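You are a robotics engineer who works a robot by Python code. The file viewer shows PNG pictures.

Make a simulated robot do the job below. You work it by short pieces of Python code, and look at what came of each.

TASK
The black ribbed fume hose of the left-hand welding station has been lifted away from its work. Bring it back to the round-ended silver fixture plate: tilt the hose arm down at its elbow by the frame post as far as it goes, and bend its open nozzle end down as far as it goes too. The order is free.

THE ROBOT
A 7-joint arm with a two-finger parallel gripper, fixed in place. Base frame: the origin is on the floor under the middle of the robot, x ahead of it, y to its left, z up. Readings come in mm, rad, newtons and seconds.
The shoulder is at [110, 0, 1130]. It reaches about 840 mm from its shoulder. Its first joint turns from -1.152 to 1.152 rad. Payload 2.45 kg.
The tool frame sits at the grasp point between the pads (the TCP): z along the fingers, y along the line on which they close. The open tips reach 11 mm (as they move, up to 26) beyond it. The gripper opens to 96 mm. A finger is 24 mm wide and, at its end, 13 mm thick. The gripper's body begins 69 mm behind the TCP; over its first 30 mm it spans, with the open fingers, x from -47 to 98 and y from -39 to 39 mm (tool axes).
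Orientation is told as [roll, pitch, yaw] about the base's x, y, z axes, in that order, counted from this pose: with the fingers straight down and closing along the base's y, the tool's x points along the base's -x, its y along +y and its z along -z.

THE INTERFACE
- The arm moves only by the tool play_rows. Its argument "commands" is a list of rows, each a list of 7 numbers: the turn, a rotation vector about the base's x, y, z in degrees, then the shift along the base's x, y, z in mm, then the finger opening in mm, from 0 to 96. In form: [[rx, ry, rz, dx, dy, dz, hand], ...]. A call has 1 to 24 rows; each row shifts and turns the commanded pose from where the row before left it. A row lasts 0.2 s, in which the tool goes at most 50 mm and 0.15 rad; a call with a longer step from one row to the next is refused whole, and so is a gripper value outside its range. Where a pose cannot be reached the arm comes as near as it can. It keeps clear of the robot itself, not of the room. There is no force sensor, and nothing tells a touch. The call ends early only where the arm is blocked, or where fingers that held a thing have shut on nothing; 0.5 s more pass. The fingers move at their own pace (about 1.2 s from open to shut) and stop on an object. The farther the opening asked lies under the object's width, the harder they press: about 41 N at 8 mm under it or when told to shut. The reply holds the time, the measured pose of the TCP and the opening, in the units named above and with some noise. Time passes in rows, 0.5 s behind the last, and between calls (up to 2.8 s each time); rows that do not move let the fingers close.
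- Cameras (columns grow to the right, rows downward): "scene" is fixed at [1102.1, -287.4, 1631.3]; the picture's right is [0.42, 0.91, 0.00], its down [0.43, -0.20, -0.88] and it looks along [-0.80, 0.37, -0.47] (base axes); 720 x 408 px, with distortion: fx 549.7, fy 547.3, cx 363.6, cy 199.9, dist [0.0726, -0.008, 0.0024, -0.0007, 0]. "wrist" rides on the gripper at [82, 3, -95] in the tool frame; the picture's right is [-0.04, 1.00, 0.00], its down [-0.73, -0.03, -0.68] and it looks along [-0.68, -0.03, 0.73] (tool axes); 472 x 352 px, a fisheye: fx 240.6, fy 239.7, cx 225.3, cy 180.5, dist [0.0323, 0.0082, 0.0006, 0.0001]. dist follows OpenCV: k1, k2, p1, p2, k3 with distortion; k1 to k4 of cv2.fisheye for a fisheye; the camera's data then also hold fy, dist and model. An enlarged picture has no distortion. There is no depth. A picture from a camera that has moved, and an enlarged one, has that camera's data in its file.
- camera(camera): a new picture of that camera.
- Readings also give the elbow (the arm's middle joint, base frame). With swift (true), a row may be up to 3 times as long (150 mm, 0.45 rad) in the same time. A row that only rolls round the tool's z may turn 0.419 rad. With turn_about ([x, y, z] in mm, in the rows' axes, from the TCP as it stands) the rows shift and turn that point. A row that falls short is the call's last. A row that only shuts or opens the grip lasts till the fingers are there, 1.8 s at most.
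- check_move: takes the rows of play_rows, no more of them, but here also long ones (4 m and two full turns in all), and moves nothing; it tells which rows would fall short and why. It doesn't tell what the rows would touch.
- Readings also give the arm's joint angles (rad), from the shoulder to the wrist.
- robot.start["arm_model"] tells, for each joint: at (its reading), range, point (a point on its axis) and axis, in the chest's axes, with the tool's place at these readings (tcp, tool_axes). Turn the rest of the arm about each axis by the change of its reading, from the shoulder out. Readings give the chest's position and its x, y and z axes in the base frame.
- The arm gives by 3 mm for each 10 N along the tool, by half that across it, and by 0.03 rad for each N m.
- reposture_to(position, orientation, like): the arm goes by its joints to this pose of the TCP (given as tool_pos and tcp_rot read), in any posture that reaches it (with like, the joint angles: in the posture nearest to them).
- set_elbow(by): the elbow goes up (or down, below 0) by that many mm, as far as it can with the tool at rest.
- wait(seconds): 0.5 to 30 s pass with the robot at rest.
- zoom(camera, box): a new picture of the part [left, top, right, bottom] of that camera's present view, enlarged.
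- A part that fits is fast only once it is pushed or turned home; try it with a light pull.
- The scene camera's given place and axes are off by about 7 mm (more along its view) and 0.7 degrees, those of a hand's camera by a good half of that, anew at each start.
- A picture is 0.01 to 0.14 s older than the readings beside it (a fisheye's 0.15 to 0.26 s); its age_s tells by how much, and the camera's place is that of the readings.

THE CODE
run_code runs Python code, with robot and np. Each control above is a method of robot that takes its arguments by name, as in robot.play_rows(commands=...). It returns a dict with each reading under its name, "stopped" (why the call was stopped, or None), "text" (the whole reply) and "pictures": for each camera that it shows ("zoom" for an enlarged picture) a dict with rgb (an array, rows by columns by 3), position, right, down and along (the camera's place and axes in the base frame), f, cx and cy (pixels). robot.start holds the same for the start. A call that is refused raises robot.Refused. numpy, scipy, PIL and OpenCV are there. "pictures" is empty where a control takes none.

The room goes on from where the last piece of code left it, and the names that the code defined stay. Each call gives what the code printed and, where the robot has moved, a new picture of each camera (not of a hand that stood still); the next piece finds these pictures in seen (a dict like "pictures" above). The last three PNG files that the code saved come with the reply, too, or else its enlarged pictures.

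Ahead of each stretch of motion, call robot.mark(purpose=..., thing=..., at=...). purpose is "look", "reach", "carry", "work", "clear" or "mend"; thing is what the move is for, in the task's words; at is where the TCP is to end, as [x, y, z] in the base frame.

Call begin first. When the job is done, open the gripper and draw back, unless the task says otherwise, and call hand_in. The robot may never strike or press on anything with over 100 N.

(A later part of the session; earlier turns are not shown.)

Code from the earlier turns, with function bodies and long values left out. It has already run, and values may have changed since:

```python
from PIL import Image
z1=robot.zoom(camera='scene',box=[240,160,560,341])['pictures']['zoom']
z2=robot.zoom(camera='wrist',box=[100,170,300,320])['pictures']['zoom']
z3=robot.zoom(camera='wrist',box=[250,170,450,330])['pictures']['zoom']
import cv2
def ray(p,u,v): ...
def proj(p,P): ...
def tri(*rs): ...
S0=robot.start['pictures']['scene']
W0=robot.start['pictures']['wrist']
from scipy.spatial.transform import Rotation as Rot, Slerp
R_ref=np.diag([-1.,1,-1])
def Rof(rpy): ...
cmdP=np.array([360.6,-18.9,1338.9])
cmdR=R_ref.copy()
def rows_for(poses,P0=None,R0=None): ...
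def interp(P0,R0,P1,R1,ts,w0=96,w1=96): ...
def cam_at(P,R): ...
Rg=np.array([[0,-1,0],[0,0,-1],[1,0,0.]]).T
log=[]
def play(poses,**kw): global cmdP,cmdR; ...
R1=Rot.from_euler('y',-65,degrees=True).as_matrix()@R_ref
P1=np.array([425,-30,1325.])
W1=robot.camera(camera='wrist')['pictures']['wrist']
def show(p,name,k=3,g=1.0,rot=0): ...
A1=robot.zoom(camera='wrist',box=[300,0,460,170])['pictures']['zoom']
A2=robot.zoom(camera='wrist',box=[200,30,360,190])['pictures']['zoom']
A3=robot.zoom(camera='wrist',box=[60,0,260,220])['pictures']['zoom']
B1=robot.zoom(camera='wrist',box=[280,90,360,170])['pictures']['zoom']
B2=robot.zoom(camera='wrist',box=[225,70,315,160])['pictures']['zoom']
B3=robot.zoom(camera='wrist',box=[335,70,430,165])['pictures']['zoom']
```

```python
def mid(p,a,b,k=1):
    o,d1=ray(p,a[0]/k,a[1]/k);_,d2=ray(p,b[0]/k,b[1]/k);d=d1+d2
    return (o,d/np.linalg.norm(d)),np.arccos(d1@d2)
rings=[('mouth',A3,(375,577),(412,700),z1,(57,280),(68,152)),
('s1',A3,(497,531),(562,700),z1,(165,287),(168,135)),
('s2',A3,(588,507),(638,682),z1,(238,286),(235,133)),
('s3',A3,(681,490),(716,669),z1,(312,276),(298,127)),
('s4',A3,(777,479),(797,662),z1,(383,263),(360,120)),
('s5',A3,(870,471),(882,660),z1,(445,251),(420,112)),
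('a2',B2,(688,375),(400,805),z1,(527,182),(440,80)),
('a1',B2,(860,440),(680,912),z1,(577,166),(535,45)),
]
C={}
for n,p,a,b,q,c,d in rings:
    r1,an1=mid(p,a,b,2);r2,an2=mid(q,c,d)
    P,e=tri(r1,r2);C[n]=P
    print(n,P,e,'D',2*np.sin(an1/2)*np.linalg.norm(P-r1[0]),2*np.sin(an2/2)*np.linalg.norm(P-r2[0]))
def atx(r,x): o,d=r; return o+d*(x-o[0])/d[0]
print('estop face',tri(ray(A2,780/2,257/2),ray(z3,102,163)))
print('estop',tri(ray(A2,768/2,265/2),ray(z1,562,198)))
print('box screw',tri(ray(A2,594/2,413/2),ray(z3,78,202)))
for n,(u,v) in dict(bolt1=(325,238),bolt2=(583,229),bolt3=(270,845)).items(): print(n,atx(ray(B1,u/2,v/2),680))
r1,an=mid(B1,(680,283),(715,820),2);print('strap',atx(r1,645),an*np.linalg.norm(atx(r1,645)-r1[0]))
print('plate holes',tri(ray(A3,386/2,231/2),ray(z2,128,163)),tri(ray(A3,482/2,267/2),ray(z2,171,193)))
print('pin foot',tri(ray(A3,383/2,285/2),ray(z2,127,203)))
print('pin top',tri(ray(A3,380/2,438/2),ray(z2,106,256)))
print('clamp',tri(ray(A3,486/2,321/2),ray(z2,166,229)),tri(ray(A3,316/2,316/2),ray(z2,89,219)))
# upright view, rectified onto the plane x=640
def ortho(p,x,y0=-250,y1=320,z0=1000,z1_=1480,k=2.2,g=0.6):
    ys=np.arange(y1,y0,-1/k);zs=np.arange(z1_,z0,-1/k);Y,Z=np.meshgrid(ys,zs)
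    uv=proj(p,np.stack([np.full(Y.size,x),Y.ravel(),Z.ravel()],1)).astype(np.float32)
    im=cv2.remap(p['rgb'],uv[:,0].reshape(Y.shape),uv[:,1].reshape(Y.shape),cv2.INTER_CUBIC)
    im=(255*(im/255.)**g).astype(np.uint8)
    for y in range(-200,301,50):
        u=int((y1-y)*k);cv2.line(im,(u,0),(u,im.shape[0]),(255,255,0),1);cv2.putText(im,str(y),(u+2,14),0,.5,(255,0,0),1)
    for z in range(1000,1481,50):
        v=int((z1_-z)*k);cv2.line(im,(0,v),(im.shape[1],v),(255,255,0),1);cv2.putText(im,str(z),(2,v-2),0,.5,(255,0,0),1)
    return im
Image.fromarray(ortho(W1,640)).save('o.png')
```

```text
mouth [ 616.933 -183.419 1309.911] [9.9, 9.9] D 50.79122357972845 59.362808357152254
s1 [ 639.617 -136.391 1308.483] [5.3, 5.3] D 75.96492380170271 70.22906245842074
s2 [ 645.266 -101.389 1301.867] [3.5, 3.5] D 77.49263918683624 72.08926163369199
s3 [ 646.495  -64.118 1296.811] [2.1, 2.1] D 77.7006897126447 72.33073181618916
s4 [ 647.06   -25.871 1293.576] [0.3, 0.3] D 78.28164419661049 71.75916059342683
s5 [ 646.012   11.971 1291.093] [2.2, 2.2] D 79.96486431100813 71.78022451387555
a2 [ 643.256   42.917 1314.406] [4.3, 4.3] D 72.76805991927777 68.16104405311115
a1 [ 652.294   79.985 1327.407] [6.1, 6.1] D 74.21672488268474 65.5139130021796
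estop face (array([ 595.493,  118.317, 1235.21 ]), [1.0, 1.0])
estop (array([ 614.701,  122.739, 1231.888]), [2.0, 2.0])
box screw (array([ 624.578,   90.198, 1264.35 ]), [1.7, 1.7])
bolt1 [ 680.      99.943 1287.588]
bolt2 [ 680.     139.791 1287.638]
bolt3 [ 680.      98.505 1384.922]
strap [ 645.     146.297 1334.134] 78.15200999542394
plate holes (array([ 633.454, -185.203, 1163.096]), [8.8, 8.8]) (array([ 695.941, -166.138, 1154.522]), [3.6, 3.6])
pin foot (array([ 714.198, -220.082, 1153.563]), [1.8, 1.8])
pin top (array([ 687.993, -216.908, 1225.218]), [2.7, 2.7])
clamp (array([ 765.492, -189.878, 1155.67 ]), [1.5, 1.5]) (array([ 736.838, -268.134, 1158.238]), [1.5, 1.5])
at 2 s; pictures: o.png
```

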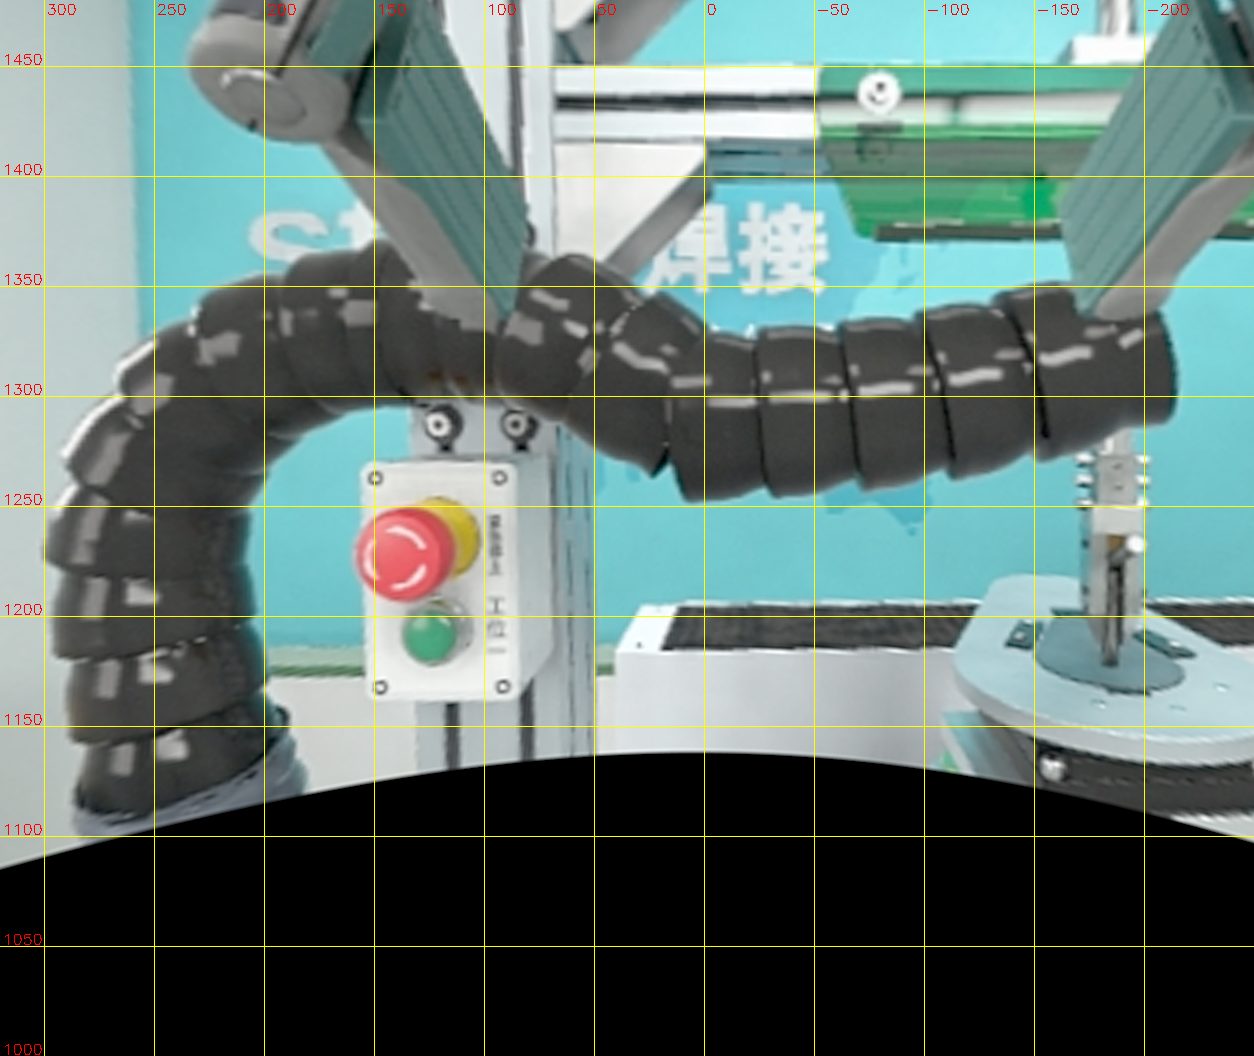

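```python
def line_y(p1,uv1,p2,uv2):
    (o1,d1),(o2,d2)=ray(p1,*uv1),ray(p2,*uv2)
    t=np.linalg.solve(np.array([[d1[0],-d2[0]],[d1[2],-d2[2]]]),(o2-o1)[[0,2]])
    return o1+d1*t[0],o2+d2*t[1]
for a in [(5/3,810/3),(150/3,838/3),(300/3,857/3)]:
    for b in [(680/2,751/2),(200/2,767/2)]:
        print(line_y(W0,a,A3,b))
G1=robot.zoom(camera='wrist',box=[130,140,240,240])['pictures']['zoom']
show(G1,'a1.png',2,0.8)
G2=robot.zoom(camera='wrist',box=[90,70,190,170])['pictures']['zoom']
show(G2,'a2.png',2,0.5)
Image.fromarray(W0['rgb'][230:352,0:160]).resize((1280,976),Image.LANCZOS).save('a3.png')
```

```text
(array([ 528.436, -356.171, 1344.716]), array([ 528.436,  -61.687, 1344.716]))
(array([ 527.395, -354.763, 1345.09 ]), array([ 527.395, -216.275, 1345.09 ]))
(array([ 525.379, -249.883, 1343.975]), array([ 525.379,  -61.203, 1343.975]))
(array([ 524.365, -248.927, 1344.346]), array([ 524.365, -213.687, 1344.346]))
(array([ 522.165, -169.962, 1343.195]), array([ 522.165,  -60.694, 1343.195]))
(array([ 521.178, -169.342, 1343.565]), array([ 521.178, -210.966, 1343.565]))
at 2 s; pictures: a1.png, a2.png, a3.png
```

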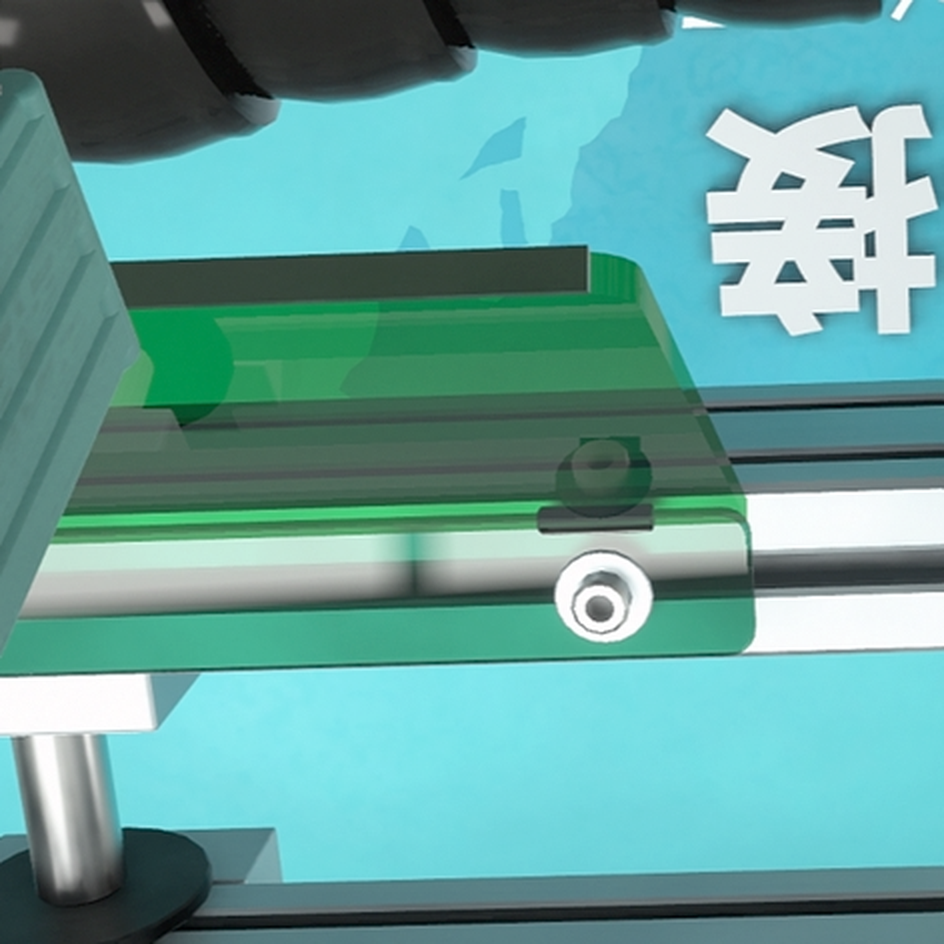

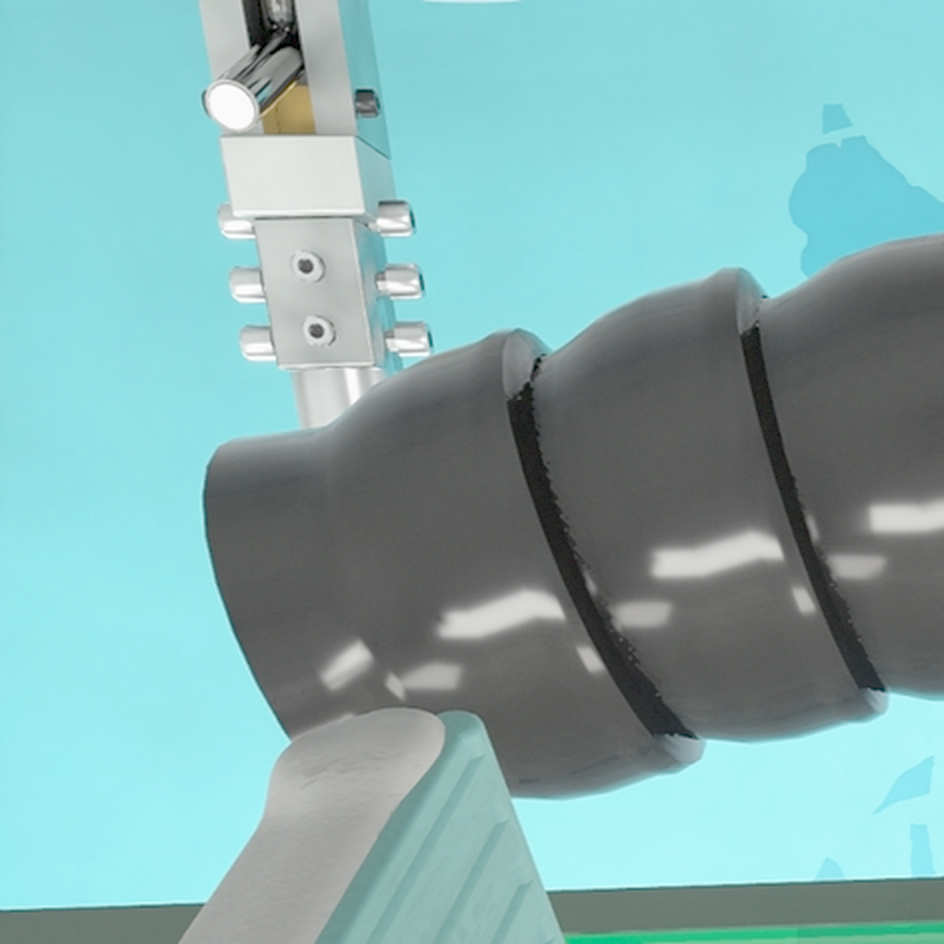

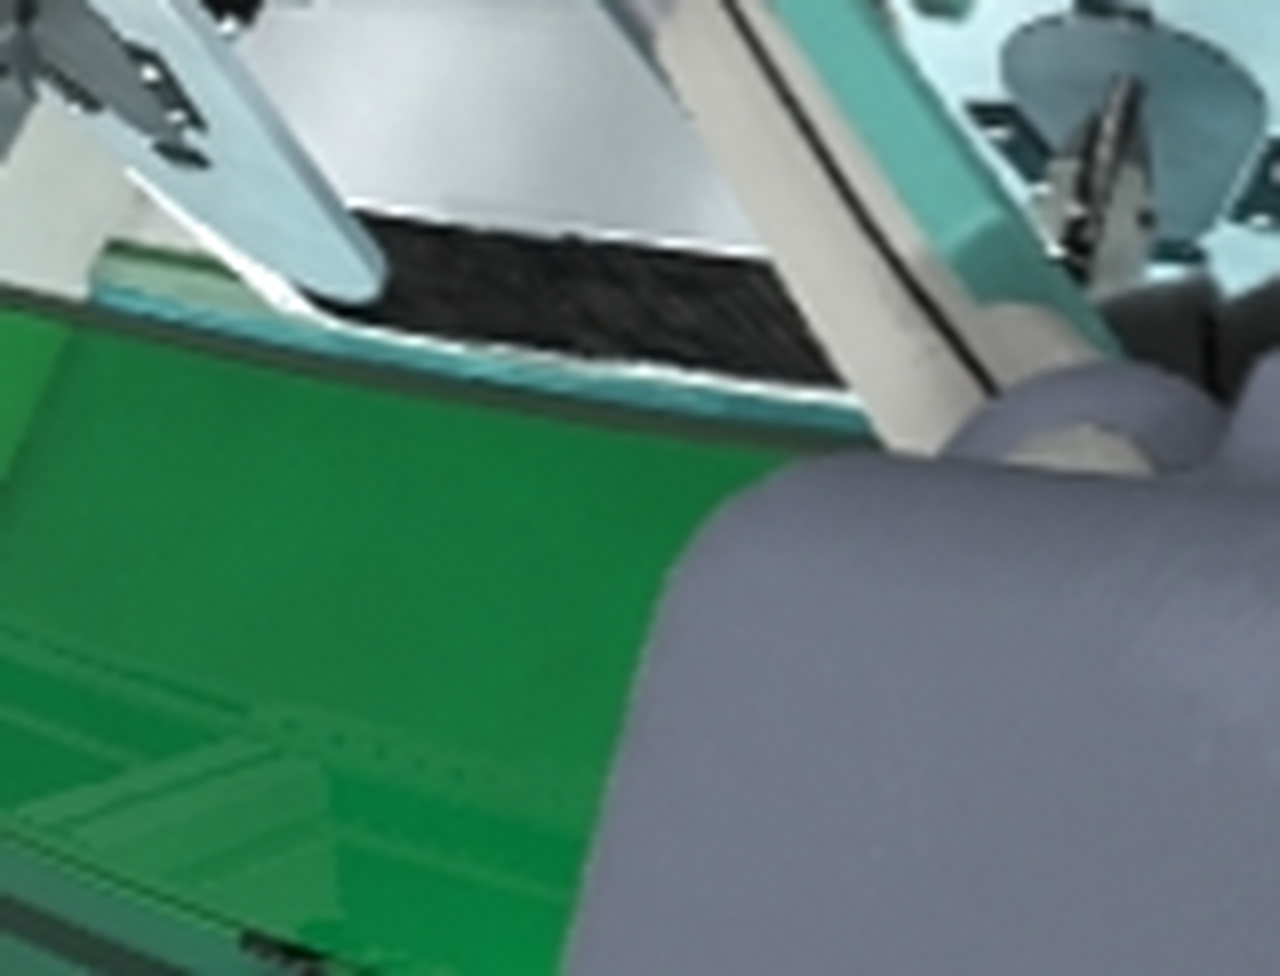

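```python
from scipy.optimize import least_squares
def circ(tang):
    def f(v):
        out=[]
        for p,u,w in tang:
            o,d=ray(p,u,w);d2=d[[0,2]]/np.linalg.norm(d[[0,2]]);q=v[:2]-o[[0,2]]
            out.append(abs(q[0]*d2[1]-q[1]*d2[0])-v[2])
        return out
    s=least_squares(f,[635,1298,37]);return s.x,s.fun
print('s4',circ([(z2,303,237),(A3,775/2,479/2),(A3,790/2,664/2)]))
print('s3',circ([(z2,250,241),(A3,678/2,490/2),(A3,708/2,671/2)]))
print('s4',circ([(z2,303,237),(A3,775/2,479/2),(A3,790/2,664/2),(z1,370,265),(z1,350,119)]))
print('s3',circ([(z2,250,241),(A3,678/2,490/2),(A3,708/2,671/2),(z1,300,278),(z1,288,127)]))
P0=np.array(robot.start['tool_pos']);R0=Rof(robot.start['tcp_rot'])
def tool_pt(u,v,x):
    o,d=ray(W0,u/3,v/3);o=R0.T@(o-P0);d=R0.T@d;return o+d*(x-o[0])/d[0]
for n,(u,v,x) in dict(pivL=(228,610,12),pivR=(1105,597,12),outL=(192,625,10),outR=(1147,605,10),tipL=(397,433,12),tipR=(935,410,12),tipoL=(335,447,8),tipoR=(1000,425,8),padL=(305,605,12),padR=(1022,585,12),padL2=(360,693,-12),padR2=(980,680,-12)).items(): print(n,tool_pt(u,v,x))
print('pins',tri(ray(S0,460.5,371),ray(W0,922/3,340/3)),tri(ray(S0,460.5,371),ray(W0,925/3,282/3)))
print('post foot',atx(ray(W0,830/3,420/3),680))
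print('fixture corner',tri(ray(A3,478/2,52/2),ray(z2,204,119)))
print('plate front',line_y(A3,(330/2,185/2),z2,(115,152)))
```

```text
s4 (array([ 610.254, 1293.403,   35.175]), array([-0., -0.,  0.]))
s3 (array([ 609.558, 1295.544,   34.714]), array([-0., -0.,  0.]))
s4 (array([ 635.458, 1289.54 ,   38.743]), array([ 5.107, -4.743,  3.406,  0.276, -4.045]))
s3 (array([ 633.789, 1292.097,   38.344]), array([ 4.816, -4.699,  2.946,  0.479, -3.542]))
pivL [ 12.    -69.233 -31.725]
pivR [ 12.     63.526 -33.237]
outL [ 10.    -77.096 -33.261]
outR [ 10.     72.056 -33.634]
tipL [ 12.    -53.506  14.422]
tipR [12.    50.027 16.444]
tipoL [  8.    -69.712  17.035]
tipoR [ 8.    65.088 17.41 ]
padL [ 12.    -55.151 -30.603]
padR [ 12.    50.65 -30.  ]
padL2 [-12.    -55.3   -29.517]
padR2 [-12.     50.963 -29.324]
pins (array([535.941, 165.937, 920.37 ]), [7.0, 7.0]) (array([504.357, 183.343, 879.232]), [0.2, 0.2])
post foot [680.    125.085 824.561]
fixture corner (array([ 623.847, -128.217, 1116.668]), [0.4, 0.4])
plate front (array([ 633.185, -193.724, 1148.219]), array([ 633.185, -211.275, 1148.219]))
at 2 s; pictures: none, as the robot has not moved
```

```python
F1=robot.zoom(camera='wrist',box=[55,135,160,240])['pictures']['zoom']
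F2=robot.zoom(camera='wrist',box=[290,130,395,235])['pictures']['zoom']
show(F1,'a1.png',2,0.8);show(F2,'a2.png',2,0.8)
Image.fromarray(S0['rgb'][30:145,260:380]).resize((960,920),Image.LANCZOS).save('a3.png')
```

```text
at 2 s; pictures: a1.png, a2.png, a3.png
```

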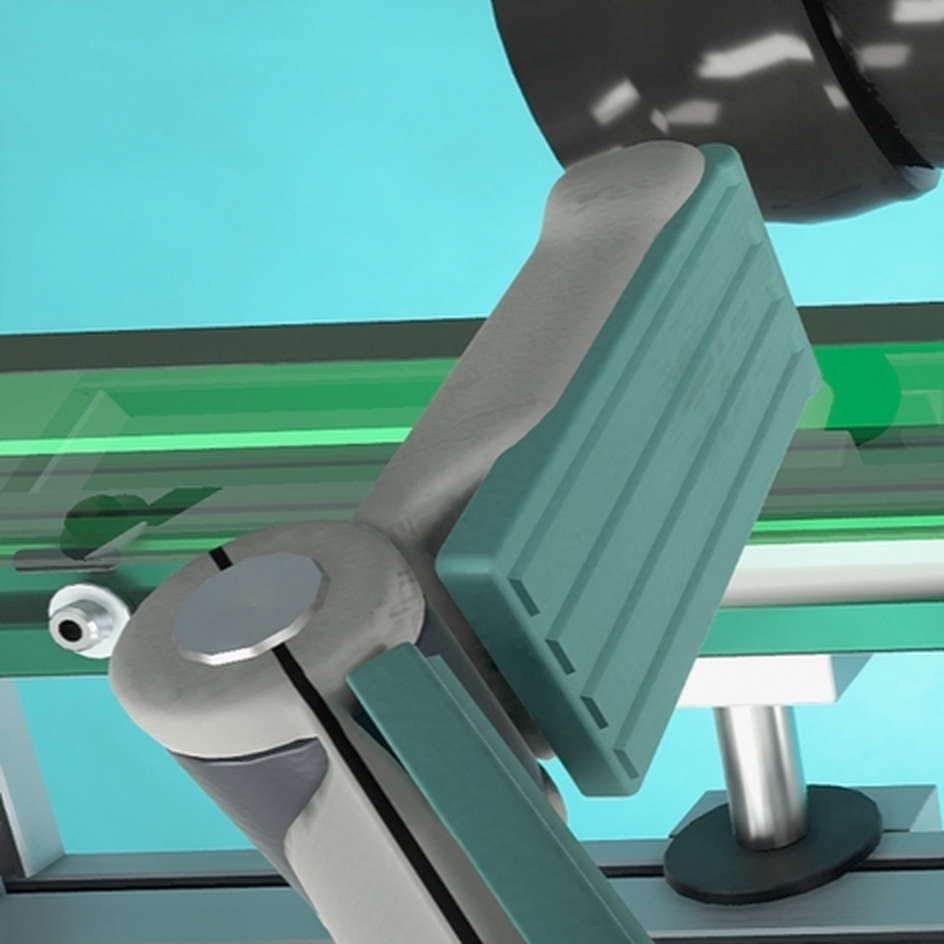

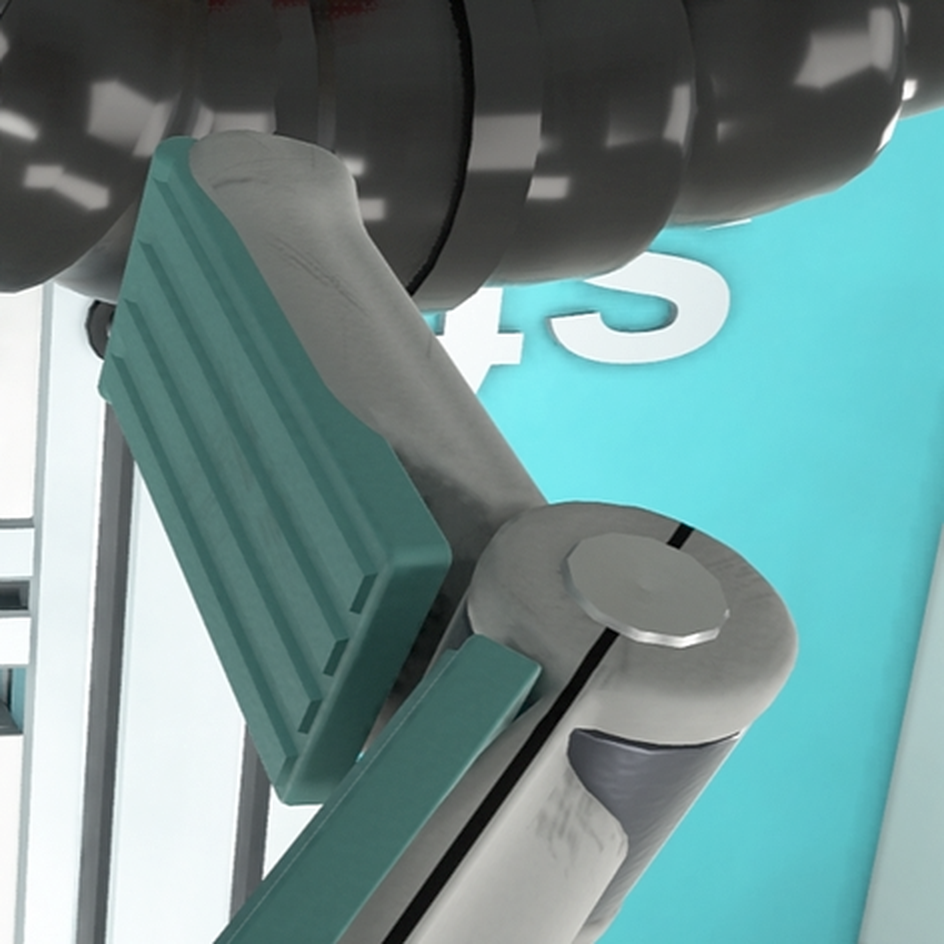

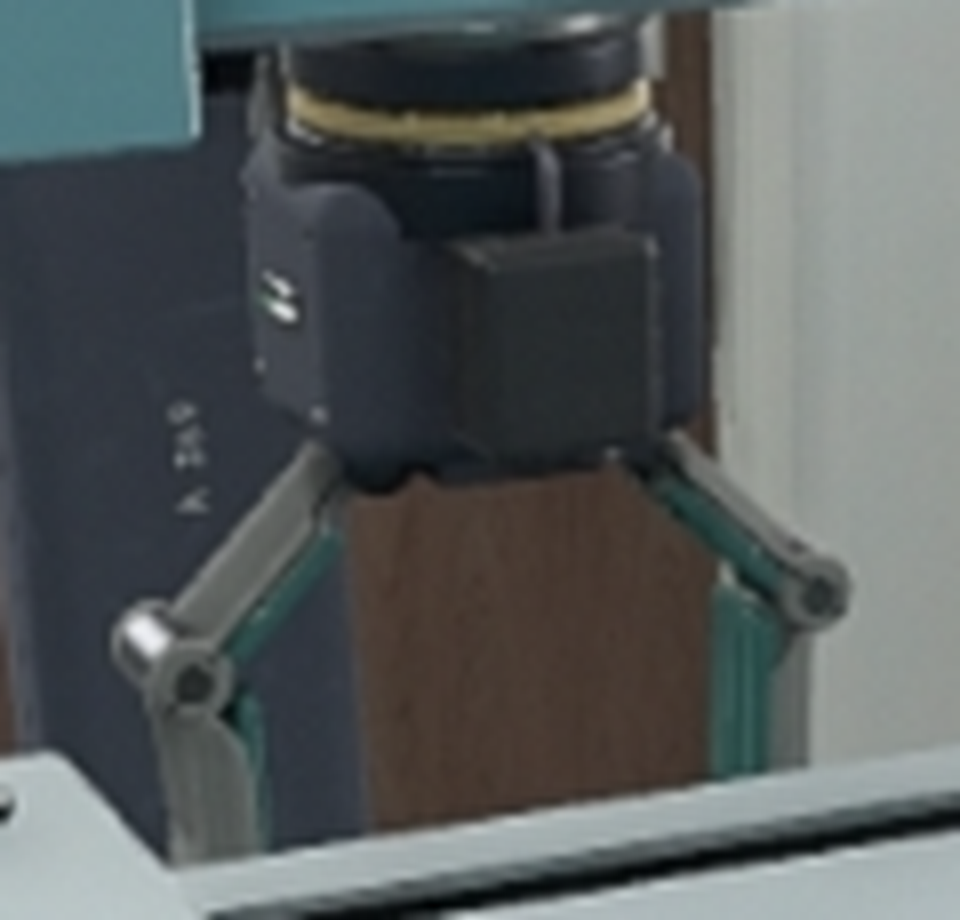

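```python
P1m=np.array(log[0][2]['tool_pos']);R1m=Rof(log[0][2]['tcp_rot'])
Ct=R0.T@np.array([W0['right'],W0['down'],W0['along']]).T   # camera axes in tool
print(R0.T@(W0['position']-P0),R1m.T@(W1['position']-P1m))
ct=np.array([82,3,-95.])
def toolpose(p):
    Rc=np.array([p['right'],p['down'],p['along']]).T;R=Rc@Ct.T;return p['position']-R@ct,R
def fix(p,v):
    q=dict(p)
    if abs(p['position'][0]-1102.1)<1:
        dR=Rot.from_rotvec(v[9:12]).as_matrix();q['position']=p['position']+v[6:9]
    else:
        _,R=toolpose(p);dR=Rot.from_rotvec(R@v[3:6]).as_matrix();q['position']=p['position']+R@v[:3]
    for k in('right','down','along'): q[k]=dR@p[k]
    return q
h=lambda u,v:((u+.5)/2-.5,(v+.5)/2-.5)
ptsobs=[[(A2,h(780,257)),(z3,(102,163))],[(A2,h(594,413)),(z3,(78,202))],[(A3,h(383,285)),(z2,(127,203))],[(A3,h(316,316)),(z2,(89,219))],[(A3,h(478,52)),(z2,(204,119))],[(A2,h(744,103)),(z3,(89,146))],[(A2,h(768,265)),(z1,(562,198)),(z3,(100.5,162.5))]]
tans=[[(z2,(303,237)),(A3,h(775,479)),(A3,h(790,664)),(z1,(370,265)),(z1,(350,119))],[(z2,(250,241)),(A3,h(678,490)),(A3,h(708,671)),(z1,(300,278)),(z1,(288,127))]]
def res(v):
    out=list(v[:3]/3)+list(v[3:6]/0.006)+list(v[6:9]/6)+list(v[9:12]/0.01)
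    a,zb,zt,w,zc,xk,yk,zk=v[12:20]
    for F,sg,back,tip,cor,piv in((F1,-1,[(533,601),(570,655),(602,710),(633,762)],[(742,193),(762,248),(783,303),(803,358)],[(735,146),(823,386),(497,570),(636,795)],(251,602)),(F2,1,[(356,595),(330,657),(304,717),(280,770)],[(160,190),(145,250),(131,308),(116,365)],[(160,139),(99,390),(392,563),(281,803)],(647,585))):
        P,R=toolpose(F);q=fix(F,v);y=sg*47.9
        T=[(k*a,y,zb) for k in(3,1,-1,-3)]+[(k*a,y,zt) for k in(3,1,-1,-3)]+[(w,y,11),(-w,y,11),(w,y,zc),(-w,y,zc),(xk,sg*yk,zk)]
        uv=proj(q,P+np.array(T)@R.T);ob=np.array([h(*x) for x in back+tip+cor+[piv]])
        out+=list(((uv-ob)/3).ravel())
    P,R=toolpose(W0)
    uv=proj(fix(S0,v),P+np.array([(-xk,-yk,zk),(-xk,yk,zk)])@R.T)
    out+=list(((uv-np.array([(283.25,114.9),(362,103.9)]))/0.7).ravel())
    for ob in ptsobs:
        rs=[ray(fix(p,v),*u) for p,u in ob];X,_=tri(*rs)
        for o,d in rs: out+=list(np.cross(X-o,d)/1.2)
    for i,tg in enumerate(tans):
        c=v[20+2*i:22+2*i]
        for p,u in tg:
            o,d=ray(fix(p,v),*u);d2=d[[0,2]]/np.linalg.norm(d[[0,2]]);q=c-o[[0,2]]
            out.append((abs(q[0]*d2[1]-q[1]*d2[0])-v[24])/1.0)
    return np.array(out)
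v0=np.r_[np.zeros(12),2.7,-30,9,11,-31,12,62,-33,630,1293,630,1296,37]
sol=least_squares(res,v0,x_scale=np.r_[[3]*3,[.006]*3,[6]*3,[.01]*3,[1]*13],loss='soft_l1');V=sol.x
print(V);print(sol.fun.round(1))
```

```text
[ 84.41    3.328 -96.981] [ 82.834   2.405 -93.657]
[  -3.507    1.814    0.459   -0.003    0.002    0.001  -39.648    4.201
   -2.732   -0.       0.001   -0.007    2.728  -31.71     8.805   11.398
  -32.454   14.224   58.809  -36.993  611.239 1294.772  609.437 1297.173
   35.539]
[-1.2  0.6  0.2 -0.5  0.4  0.1 -6.6  0.7 -0.5 -0.   0.1 -0.7  0.3 -0.7
  0.1  0.2  0.3  0.3  0.2  0.2 -0.4 -0.1 -0.1  0.3 -0.2  0.2 -0.4 -0.4
  0.  -0.8 -0.8 -3.1  1.7 -0.2  2.   1.  -0.2  0.1  0.3 -0.1  0.1  0.1
  0.1 -0.1  0.2  0.1 -0.1  0.1 -0.1  0.1 -0.2 -0.1  0.  -0.6  0.1 -0.3
  0.5 -2.6 -2.   0.3 -1.5  1.3 -0.2 -0.   0.2  0.6  0.3 -0.4 -0.  -0.1
 -0.5  0.2  0.2  0.5 -0.  -0.2 -1.2  0.4  0.3  1.   0.4 -0.2  1.5 -0.7
  0.3 -1.3  0.3 -0.2  1.3 -0.6  0.3 -1.2 -0.2  0.  -0.3  0.2 -0.1  0.3
 -0.3 -0.4 -1.6  0.8  0.6  1.4  0.2 -0.8 -1.1  0.4  0.  -0.4 -0.1  1.2
  0.7  1.  -1.1  0.2  0.5  0.1  0.3 -1.4 -0.8  0.2  0.3]
at 2 s; pictures: none, as the robot has not moved
```

```python
Vc=np.zeros(12);Vc[:6]=V[:6]
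def Rtool(pitch,roll):
    # roll: degrees about base x (positive takes the nozzle down); pitch: fingers tilted up
    return Rot.from_euler('x',roll,degrees=True).as_matrix()@Rot.from_euler('y',-pitch,degrees=True).as_matrix()@Rg
def box(x,y,z,n=4): return np.array(np.meshgrid(np.linspace(*x,n),np.linspace(*y,n),np.linspace(*z,2*n))).reshape(3,-1).T
GP=np.vstack([box((-12,12),(s*48,s*63),(-32,12)) for s in(1,-1)]+[box((-15,15),(s*51,s*68),(-45,-29)) for s in(1,-1)]+[box((-12,12),(s*38,s*56),(-62,-45)) for s in(1,-1)]+[box((-47,98),(-39,39),(-150,-69),7)])
def d_shield(X):
    a=np.array([524,1343.]);b=np.array([680,1440.]);u=(b-a)/np.linalg.norm(b-a)
    q=X[:,[0,2]]-a;t=np.clip(q@u,0,184);d=np.linalg.norm(q-t[:,None]*u,axis=1)
    return np.hypot(d,np.maximum(X[:,1]+55,0)).min()
CL=np.array([[626,10,1291],[624,-26,1293.5],[623,-62,1297],[623,-97,1301.5],[623,-132,1308],[623,-160,1315]])
def d_hose(X,CL=CL):
    L=np.vstack([np.linspace(CL[i],CL[i+1],8) for i in range(len(CL)-1)])
    return np.linalg.norm(X[:,None]-L[None],axis=2).min()-36.5
Rgr=Rtool(27,-8);Hc=np.array([623,-108,1303.])
Pgr=Hc+8*Rgr[:,2]+3*Rgr[:,1]
Ppre=Pgr-85*Rgr[:,2]
print(Rgr,Pgr,Ppre)
def bez(P0,P1,P2,R0,R1,n,w0=96,w1=96):
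    sl=Slerp([0,1],Rot.from_matrix([R0,R1]));ts=np.arange(1,n+1)/n
    return [((1-t)**2*P0+2*t*(1-t)*P1+t*t*P2,sl(t).as_matrix(),w0+(w1-w0)*t) for t in ts]
path=bez(cmdP,Ppre-55*Rgr[:,2]+[0,0,-5],Ppre,cmdR,Rgr,14)
path2=interp(Ppre,Rgr,Pgr,Rgr,np.arange(1,7)/6)
for p,R,w in path+path2: X=p+GP@R.T;print(p,round(d_shield(X),1),round(d_hose(X),1))
print(robot.check_move(commands=rows_for(path+path2))['text'])
```

```text
[[ 0.     0.454  0.891]
 [-0.99  -0.124  0.063]
 [ 0.139 -0.882  0.45 ]] [ 631.49  -107.867 1303.95 ] [ 555.754 -113.237 1265.736]
[ 436.511  -41.927 1312.893] 73.7 136.2
[ 447.689  -52.934 1301.997] 64.3 125.1
[ 458.532  -63.021 1292.312] 55.8 113.7
[ 469.041  -72.188 1283.839] 48.2 104.0
[ 479.216  -80.434 1276.578] 41.3 96.0
[ 489.057  -87.76  1270.528] 35.3 88.9
[ 498.563  -94.165 1265.689] 30.2 81.5
[ 507.736  -99.651 1262.061] 26.0 74.6
[ 516.574 -104.216 1259.645] 22.8 68.2
[ 525.078 -107.861 1258.441] 20.8 62.4
[ 533.249 -110.585 1258.447] 19.9 56.8
[ 541.085 -112.389 1259.665] 20.1 51.5
[ 548.587 -113.273 1262.095] 20.8 46.6
[ 555.754 -113.237 1265.736] 19.3 42.4
[ 568.377 -112.342 1272.105] 19.3 31.1
[ 581.    -111.447 1278.474] 15.5 21.1
[ 593.622 -110.552 1284.843] 14.0 13.2
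[ 606.245 -109.657 1291.212] 14.4 8.4
[ 618.867 -108.762 1297.581] 15.6 7.5
[ 631.49  -107.867 1303.95 ] 16.9 7.5
would fall short: row 6, 7, 8 (row 6: joint 4 at its end (1 is at the shoulder); short by 3.0 mm and 0.035 rad; another posture of the arm reaches the last pose)
at 2 s; pictures: scene, wrist
```

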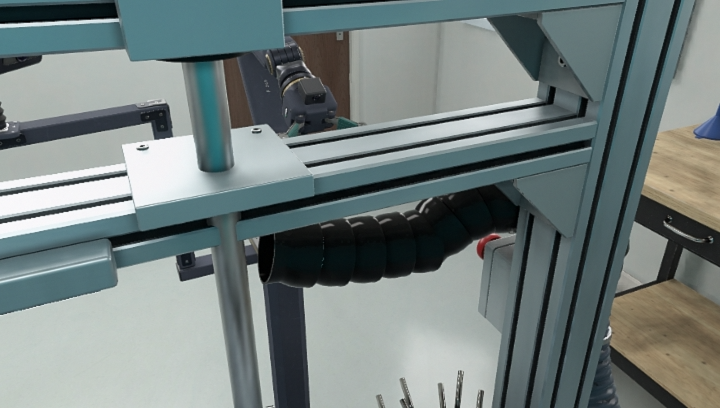

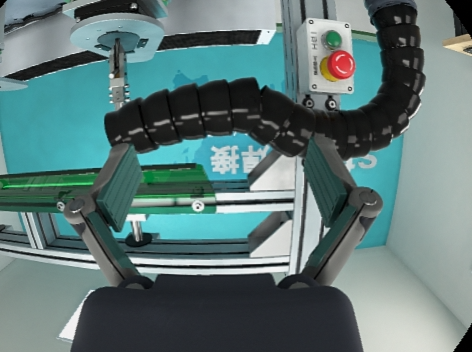

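```python
AM=robot.start['arm_model'];CH=np.array([110,0,1130.])
def fk(q):
    R=np.eye(3);t=np.zeros(3);pts=[]
    for i in range(7):
        a=np.array(AM['axis'][i]);p=np.array(AM['point'][i]);Ri=Rot.from_rotvec(a/np.linalg.norm(a)*(q[i]-AM['at'][i])).as_matrix()
        pts.append(R@p+t+CH);t=R@(p-Ri@p)+t;R=R@Ri
    return R@np.array(AM['tcp'])+t+CH,R@np.array(AM['tool_axes']).T,np.array(pts)
def ik(P,R,q0):
    f=lambda q:(lambda o:np.r_[(o[0]-P),300*Rot.from_matrix(o[1]@R.T).as_rotvec(),3*(q-q0)])(fk(q))
    return least_squares(f,q0).x
def Rpr(pitch,roll):  # roll about own z: 0 camera below, 90 camera at -y
    return Rot.from_euler('y',-90-pitch,degrees=True).as_matrix()@R_ref@Rot.from_euler('z',-roll,degrees=True).as_matrix()
print(Rpr(0,90))
Rgr=Rpr(28,98);Pgr=Hc+8*Rgr[:,2]+3*Rgr[:,1];Ppre=Pgr-75*Rgr[:,2]+5*Rgr[:,1]
n=16;path=[]
for t in np.arange(1,n+1)/n:
    c=np.array([515,-105,1250.])
    p=(1-t)**2*cmdP+2*t*(1-t)*c+t*t*Ppre
    path.append((p,Rpr(-25+53*(0.25*t+0.75*t*t),98*(1.3*t-0.3*t*t)),96))
path2=interp(Ppre,Rgr,Pgr,Rgr,np.arange(1,7)/6)
q=np.array(log[-1][2]['joint angles'])
for (p,R,w),row in zip(path+path2,rows_for(path+path2)):
    X=p+GP@R.T;q=ik(p,R,q);print(p.round(),round(d_shield(X),1),round(d_hose(X),1),q.round(2),round(np.linalg.norm(row[:3]),1))
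print(robot.check_move(commands=rows_for(path+path2))['text'])
```

```text
[[-0. -0.  1.]
 [-1.  0.  0.]
 [-0. -1. -0.]]
[ 436.  -39. 1316.] 69.9 133.3 [-0.09 -0.64 -0.19  2.3   0.03  0.33 -0.29] 7.9
[ 447.  -48. 1308.] 56.8 119.7 [-0.16 -0.62 -0.27  2.32 -0.03  0.25 -0.4 ] 7.7
[ 457.  -56. 1300.] 44.9 107.2 [-0.23 -0.59 -0.34  2.34 -0.1   0.16 -0.49] 7.6
[ 468.  -63. 1293.] 34.3 95.9 [-0.3  -0.57 -0.42  2.37 -0.18  0.07 -0.58] 7.4
[ 478.  -70. 1287.] 25.4 85.9 [-0.36 -0.54 -0.5   2.39 -0.25 -0.03 -0.65] 7.3
[ 487.  -76. 1281.] 18.6 77.2 [-0.4  -0.5  -0.58  2.41 -0.33 -0.14 -0.72] 7.2
[ 497.  -82. 1277.] 14.7 69.5 [-0.43 -0.45 -0.65  2.42 -0.41 -0.26 -0.77] 7.1
[ 506.  -87. 1272.] 13.6 62.5 [-0.44 -0.39 -0.7   2.44 -0.47 -0.41 -0.83] 7.0
[ 514.  -92. 1269.] 13.5 56.3 [-0.44 -0.31 -0.75  2.45 -0.51 -0.56 -0.89] 6.9
[ 523.  -96. 1266.] 13.8 50.8 [-0.43 -0.21 -0.8   2.46 -0.53 -0.74 -0.95] 6.9
[ 531. -100. 1264.] 15.4 45.7 [-0.41 -0.1  -0.83  2.47 -0.53 -0.92 -1.01] 6.9
[ 539. -103. 1263.] 17.4 41.4 [-0.39  0.02 -0.85  2.46 -0.5  -1.11 -1.06] 6.9
[ 547. -105. 1262.] 19.8 38.0 [-0.37  0.14 -0.85  2.45 -0.46 -1.29 -1.11] 6.9
[ 554. -107. 1262.] 22.8 35.4 [-0.34  0.26 -0.83  2.43 -0.39 -1.46 -1.16] 7.0
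[ 561. -108. 1263.] 24.5 33.3 [-0.31  0.37 -0.8   2.4  -0.3  -1.61 -1.21] 7.1
[ 568. -109. 1265.] 25.7 30.6 [-0.29  0.47 -0.77  2.36 -0.2  -1.74 -1.25] 7.2
[ 578. -109. 1271.] 24.5 21.6 [-0.29  0.47 -0.77  2.32 -0.2  -1.7  -1.25] 0.0
[ 589. -109. 1278.] 18.8 14.1 [-0.3   0.47 -0.77  2.28 -0.19 -1.66 -1.25] 0.0
[ 600. -109. 1284.] 17.8 8.9 [-0.3   0.47 -0.76  2.24 -0.18 -1.61 -1.24] 0.0
[ 610. -109. 1291.] 17.4 6.6 [-0.31  0.47 -0.76  2.2  -0.18 -1.57 -1.24] 0.0
[ 621. -109. 1298.] 17.4 6.9 [-0.31  0.47 -0.76  2.15 -0.17 -1.53 -1.23] 0.0
[ 631. -108. 1304.] 17.4 7.8 [-0.31  0.48 -0.75  2.11 -0.17 -1.49 -1.23] 0.0
every row is in reach
at 2 s; pictures: scene, wrist
```

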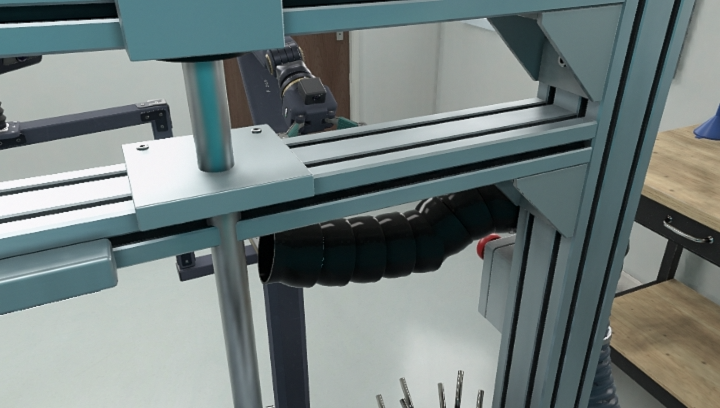

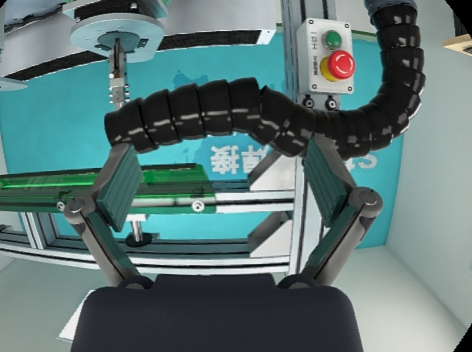

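```python
path=[]
for t in np.arange(1,n+1)/n:
    c=np.array([512,-108,1236.])
    p=(1-t)**2*cmdP+2*t*(1-t)*c+t*t*Ppre
    path.append((p,Rpr(-25+53*(0.25*t+0.75*t*t),98*(1.1*t-0.1*t*t)),96))
cl=min(d_shield(p+GP@R.T) for p,R,w in path);txt=robot.check_move(commands=rows_for(path))['text'];print(cl,txt,max(np.linalg.norm(r[:3]) for r in rows_for(path)))
if cl>18 and txt.startswith('every'):
    robot.mark(purpose='reach',thing='black ribbed fume hose',at=Ppre.tolist())
    r=play(path)
    W2=robot.camera(camera='wrist');print(W2['text']);W2=W2['pictures']['wrist']
    show(W2,'w2.png',3,0.7)
```

```text
21.66027381626248 every row is in reach 7.912897018535567
stopped None pos [ 567.3 -108.1 1265.5] err [-0.262  1.013  0.949] roterr [-0.003  0.001  0.   ] w 95.7 q [-0.387, 0.515, -0.89, 2.358, -0.168, -1.749, -1.187] elbow [278.1, 47.6, 1401.2]
taken
at 6 s; pictures: scene, wrist, w2.png
```

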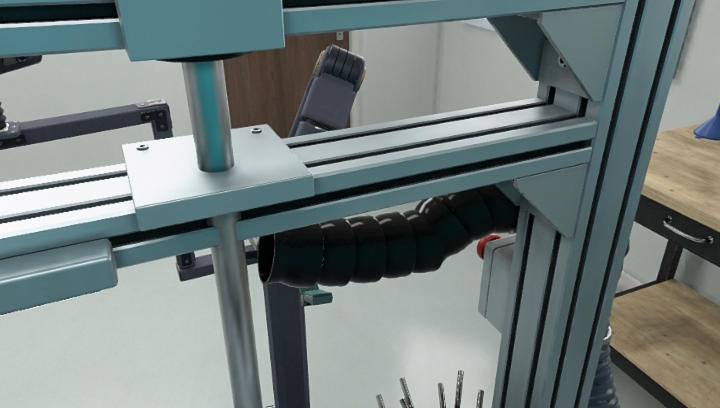

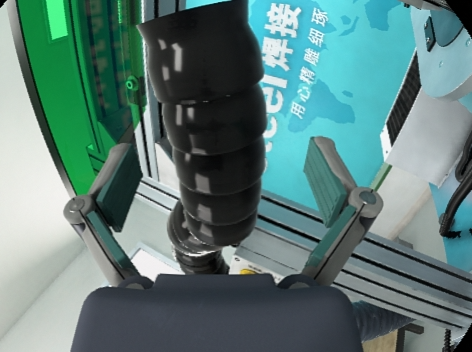

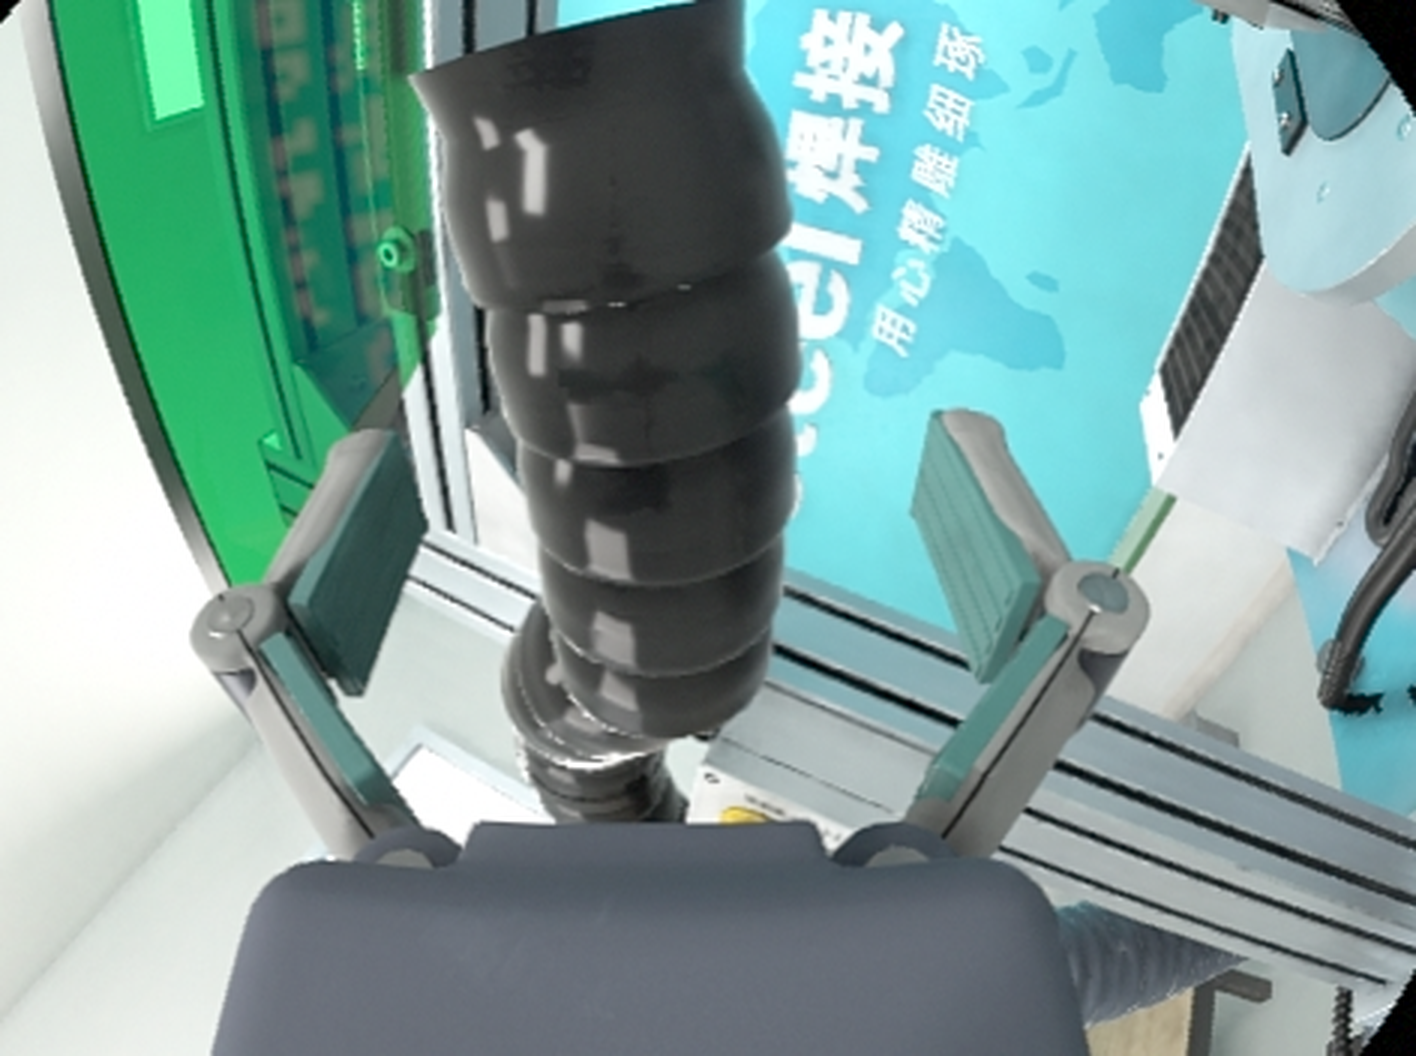

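```python
t3=lambda u,v:((u+.5)/3-.5,(v+.5)/3-.5)
def fitring(obs,c0,n0,v=None,r0=None):
    rs=[ray(fix(p,Vc if v is None else v),*u) for p,u in obs]
    def f(x):
        n=np.array([x[3],-1,x[4]]);n/=np.linalg.norm(n);a=np.cross(n,[1,0,0]);a/=np.linalg.norm(a);b=np.cross(n,a)
        th=np.linspace(0,2*np.pi,1441);X=x[:3]+x[5]*(np.outer(np.cos(th),a)+np.outer(np.sin(th),b))
        return [np.linalg.norm(np.cross(X-o,d),axis=1).min() for o,d in rs]
    s=least_squares(f,np.r_[c0,n0,r0 or 36],diff_step=None,x_scale=[1,1,1,.03,.03,1],jac='3-point');return s.x,np.abs(s.fun).max()
RG={}
RG['s1']=fitring([(W2,t3(*u)) for u in[(470,298),(520,306),(600,305),(690,286),(760,255),(792,222)]]+[(G2,h(*u)) for u in[(505,332),(505,400),(530,510),(575,620),(630,710),(680,762)]],[623,-132,1308],[0,.2])
RG['s2']=fitring([(W2,t3(*u)) for u in[(503,425),(540,452),(620,462),(700,450),(770,418),(799,375)]]+[(G2,h(*u)) for u in[(735,269),(740,335),(762,450),(800,570),(840,660),(870,712)]],[623,-97,1301],[0,.15])
RG['s3']=fitring([(W2,t3(*u)) for u in[(533,535),(570,572),(640,584),(720,572),(770,545),(793,505)]]+[(A3,h(*u)) for u in[(680,490),(684,520),(695,580),(708,635),(715,668)]],[623,-62,1297],[0,.1])
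RG['mouth']=fitring([(W2,t3(*u)) for u in[(410,77),(480,54),(570,28),(660,8)]]+[(G2,h(*u)) for u in[(222,445),(207,470),(205,520),(220,590),(250,670),(287,735)]],[623,-185,1320],[0,.25],r0=29)
for k,(x,e) in RG.items(): print(k,x,np.degrees(np.arctan(x[3:5])),e)
print('shield',line_y(fix(W2,Vc),t3(110,345),fix(A3,Vc),h(200,767)),line_y(fix(W2,Vc),t3(190,545),fix(A3,Vc),h(680,751)))
print('box screw',tri(ray(fix(A2,Vc),*h(594,413)),ray(fix(W2,Vc),*t3(711,777)),ray(fix(z3,Vc),78,202)))
Z2=robot.zoom(camera='scene',box=[245,215,405,315])['pictures']['zoom'];show(Z2,'a1.png',2,0.7)
Z3=robot.zoom(camera='wrist',box=[120,0,290,170])['pictures']['zoom'];show(Z3,'a2.png',2,0.6)
```

```text
s1 [ 622.797 -131.317 1308.524   -0.082    0.25    38.446] [-4.672 14.016] 0.5087500748840833
s2 [ 625.531  -96.158 1301.083   -0.064    0.2     38.617] [-3.685 11.298] 0.3165505617666721
s3 [ 628.267  -62.011 1295.269   -0.135    0.145   38.652] [-7.707  8.233] 0.6778741641459135
mouth [ 615.671 -178.471 1324.214   -0.13     0.28    36.09 ] [-7.381 15.625] 0.15808613407352656
shield (array([ 519.824, -140.292, 1344.58 ]), array([ 519.824, -205.466, 1344.58 ])) (array([ 520.259,  -96.026, 1344.458]), array([ 520.259,  -57.893, 1344.458]))
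box screw (array([ 639.373,   96.115, 1261.675]), [4.1, 2.0, 4.2])
at 6 s; pictures: a1.png, a2.png
```

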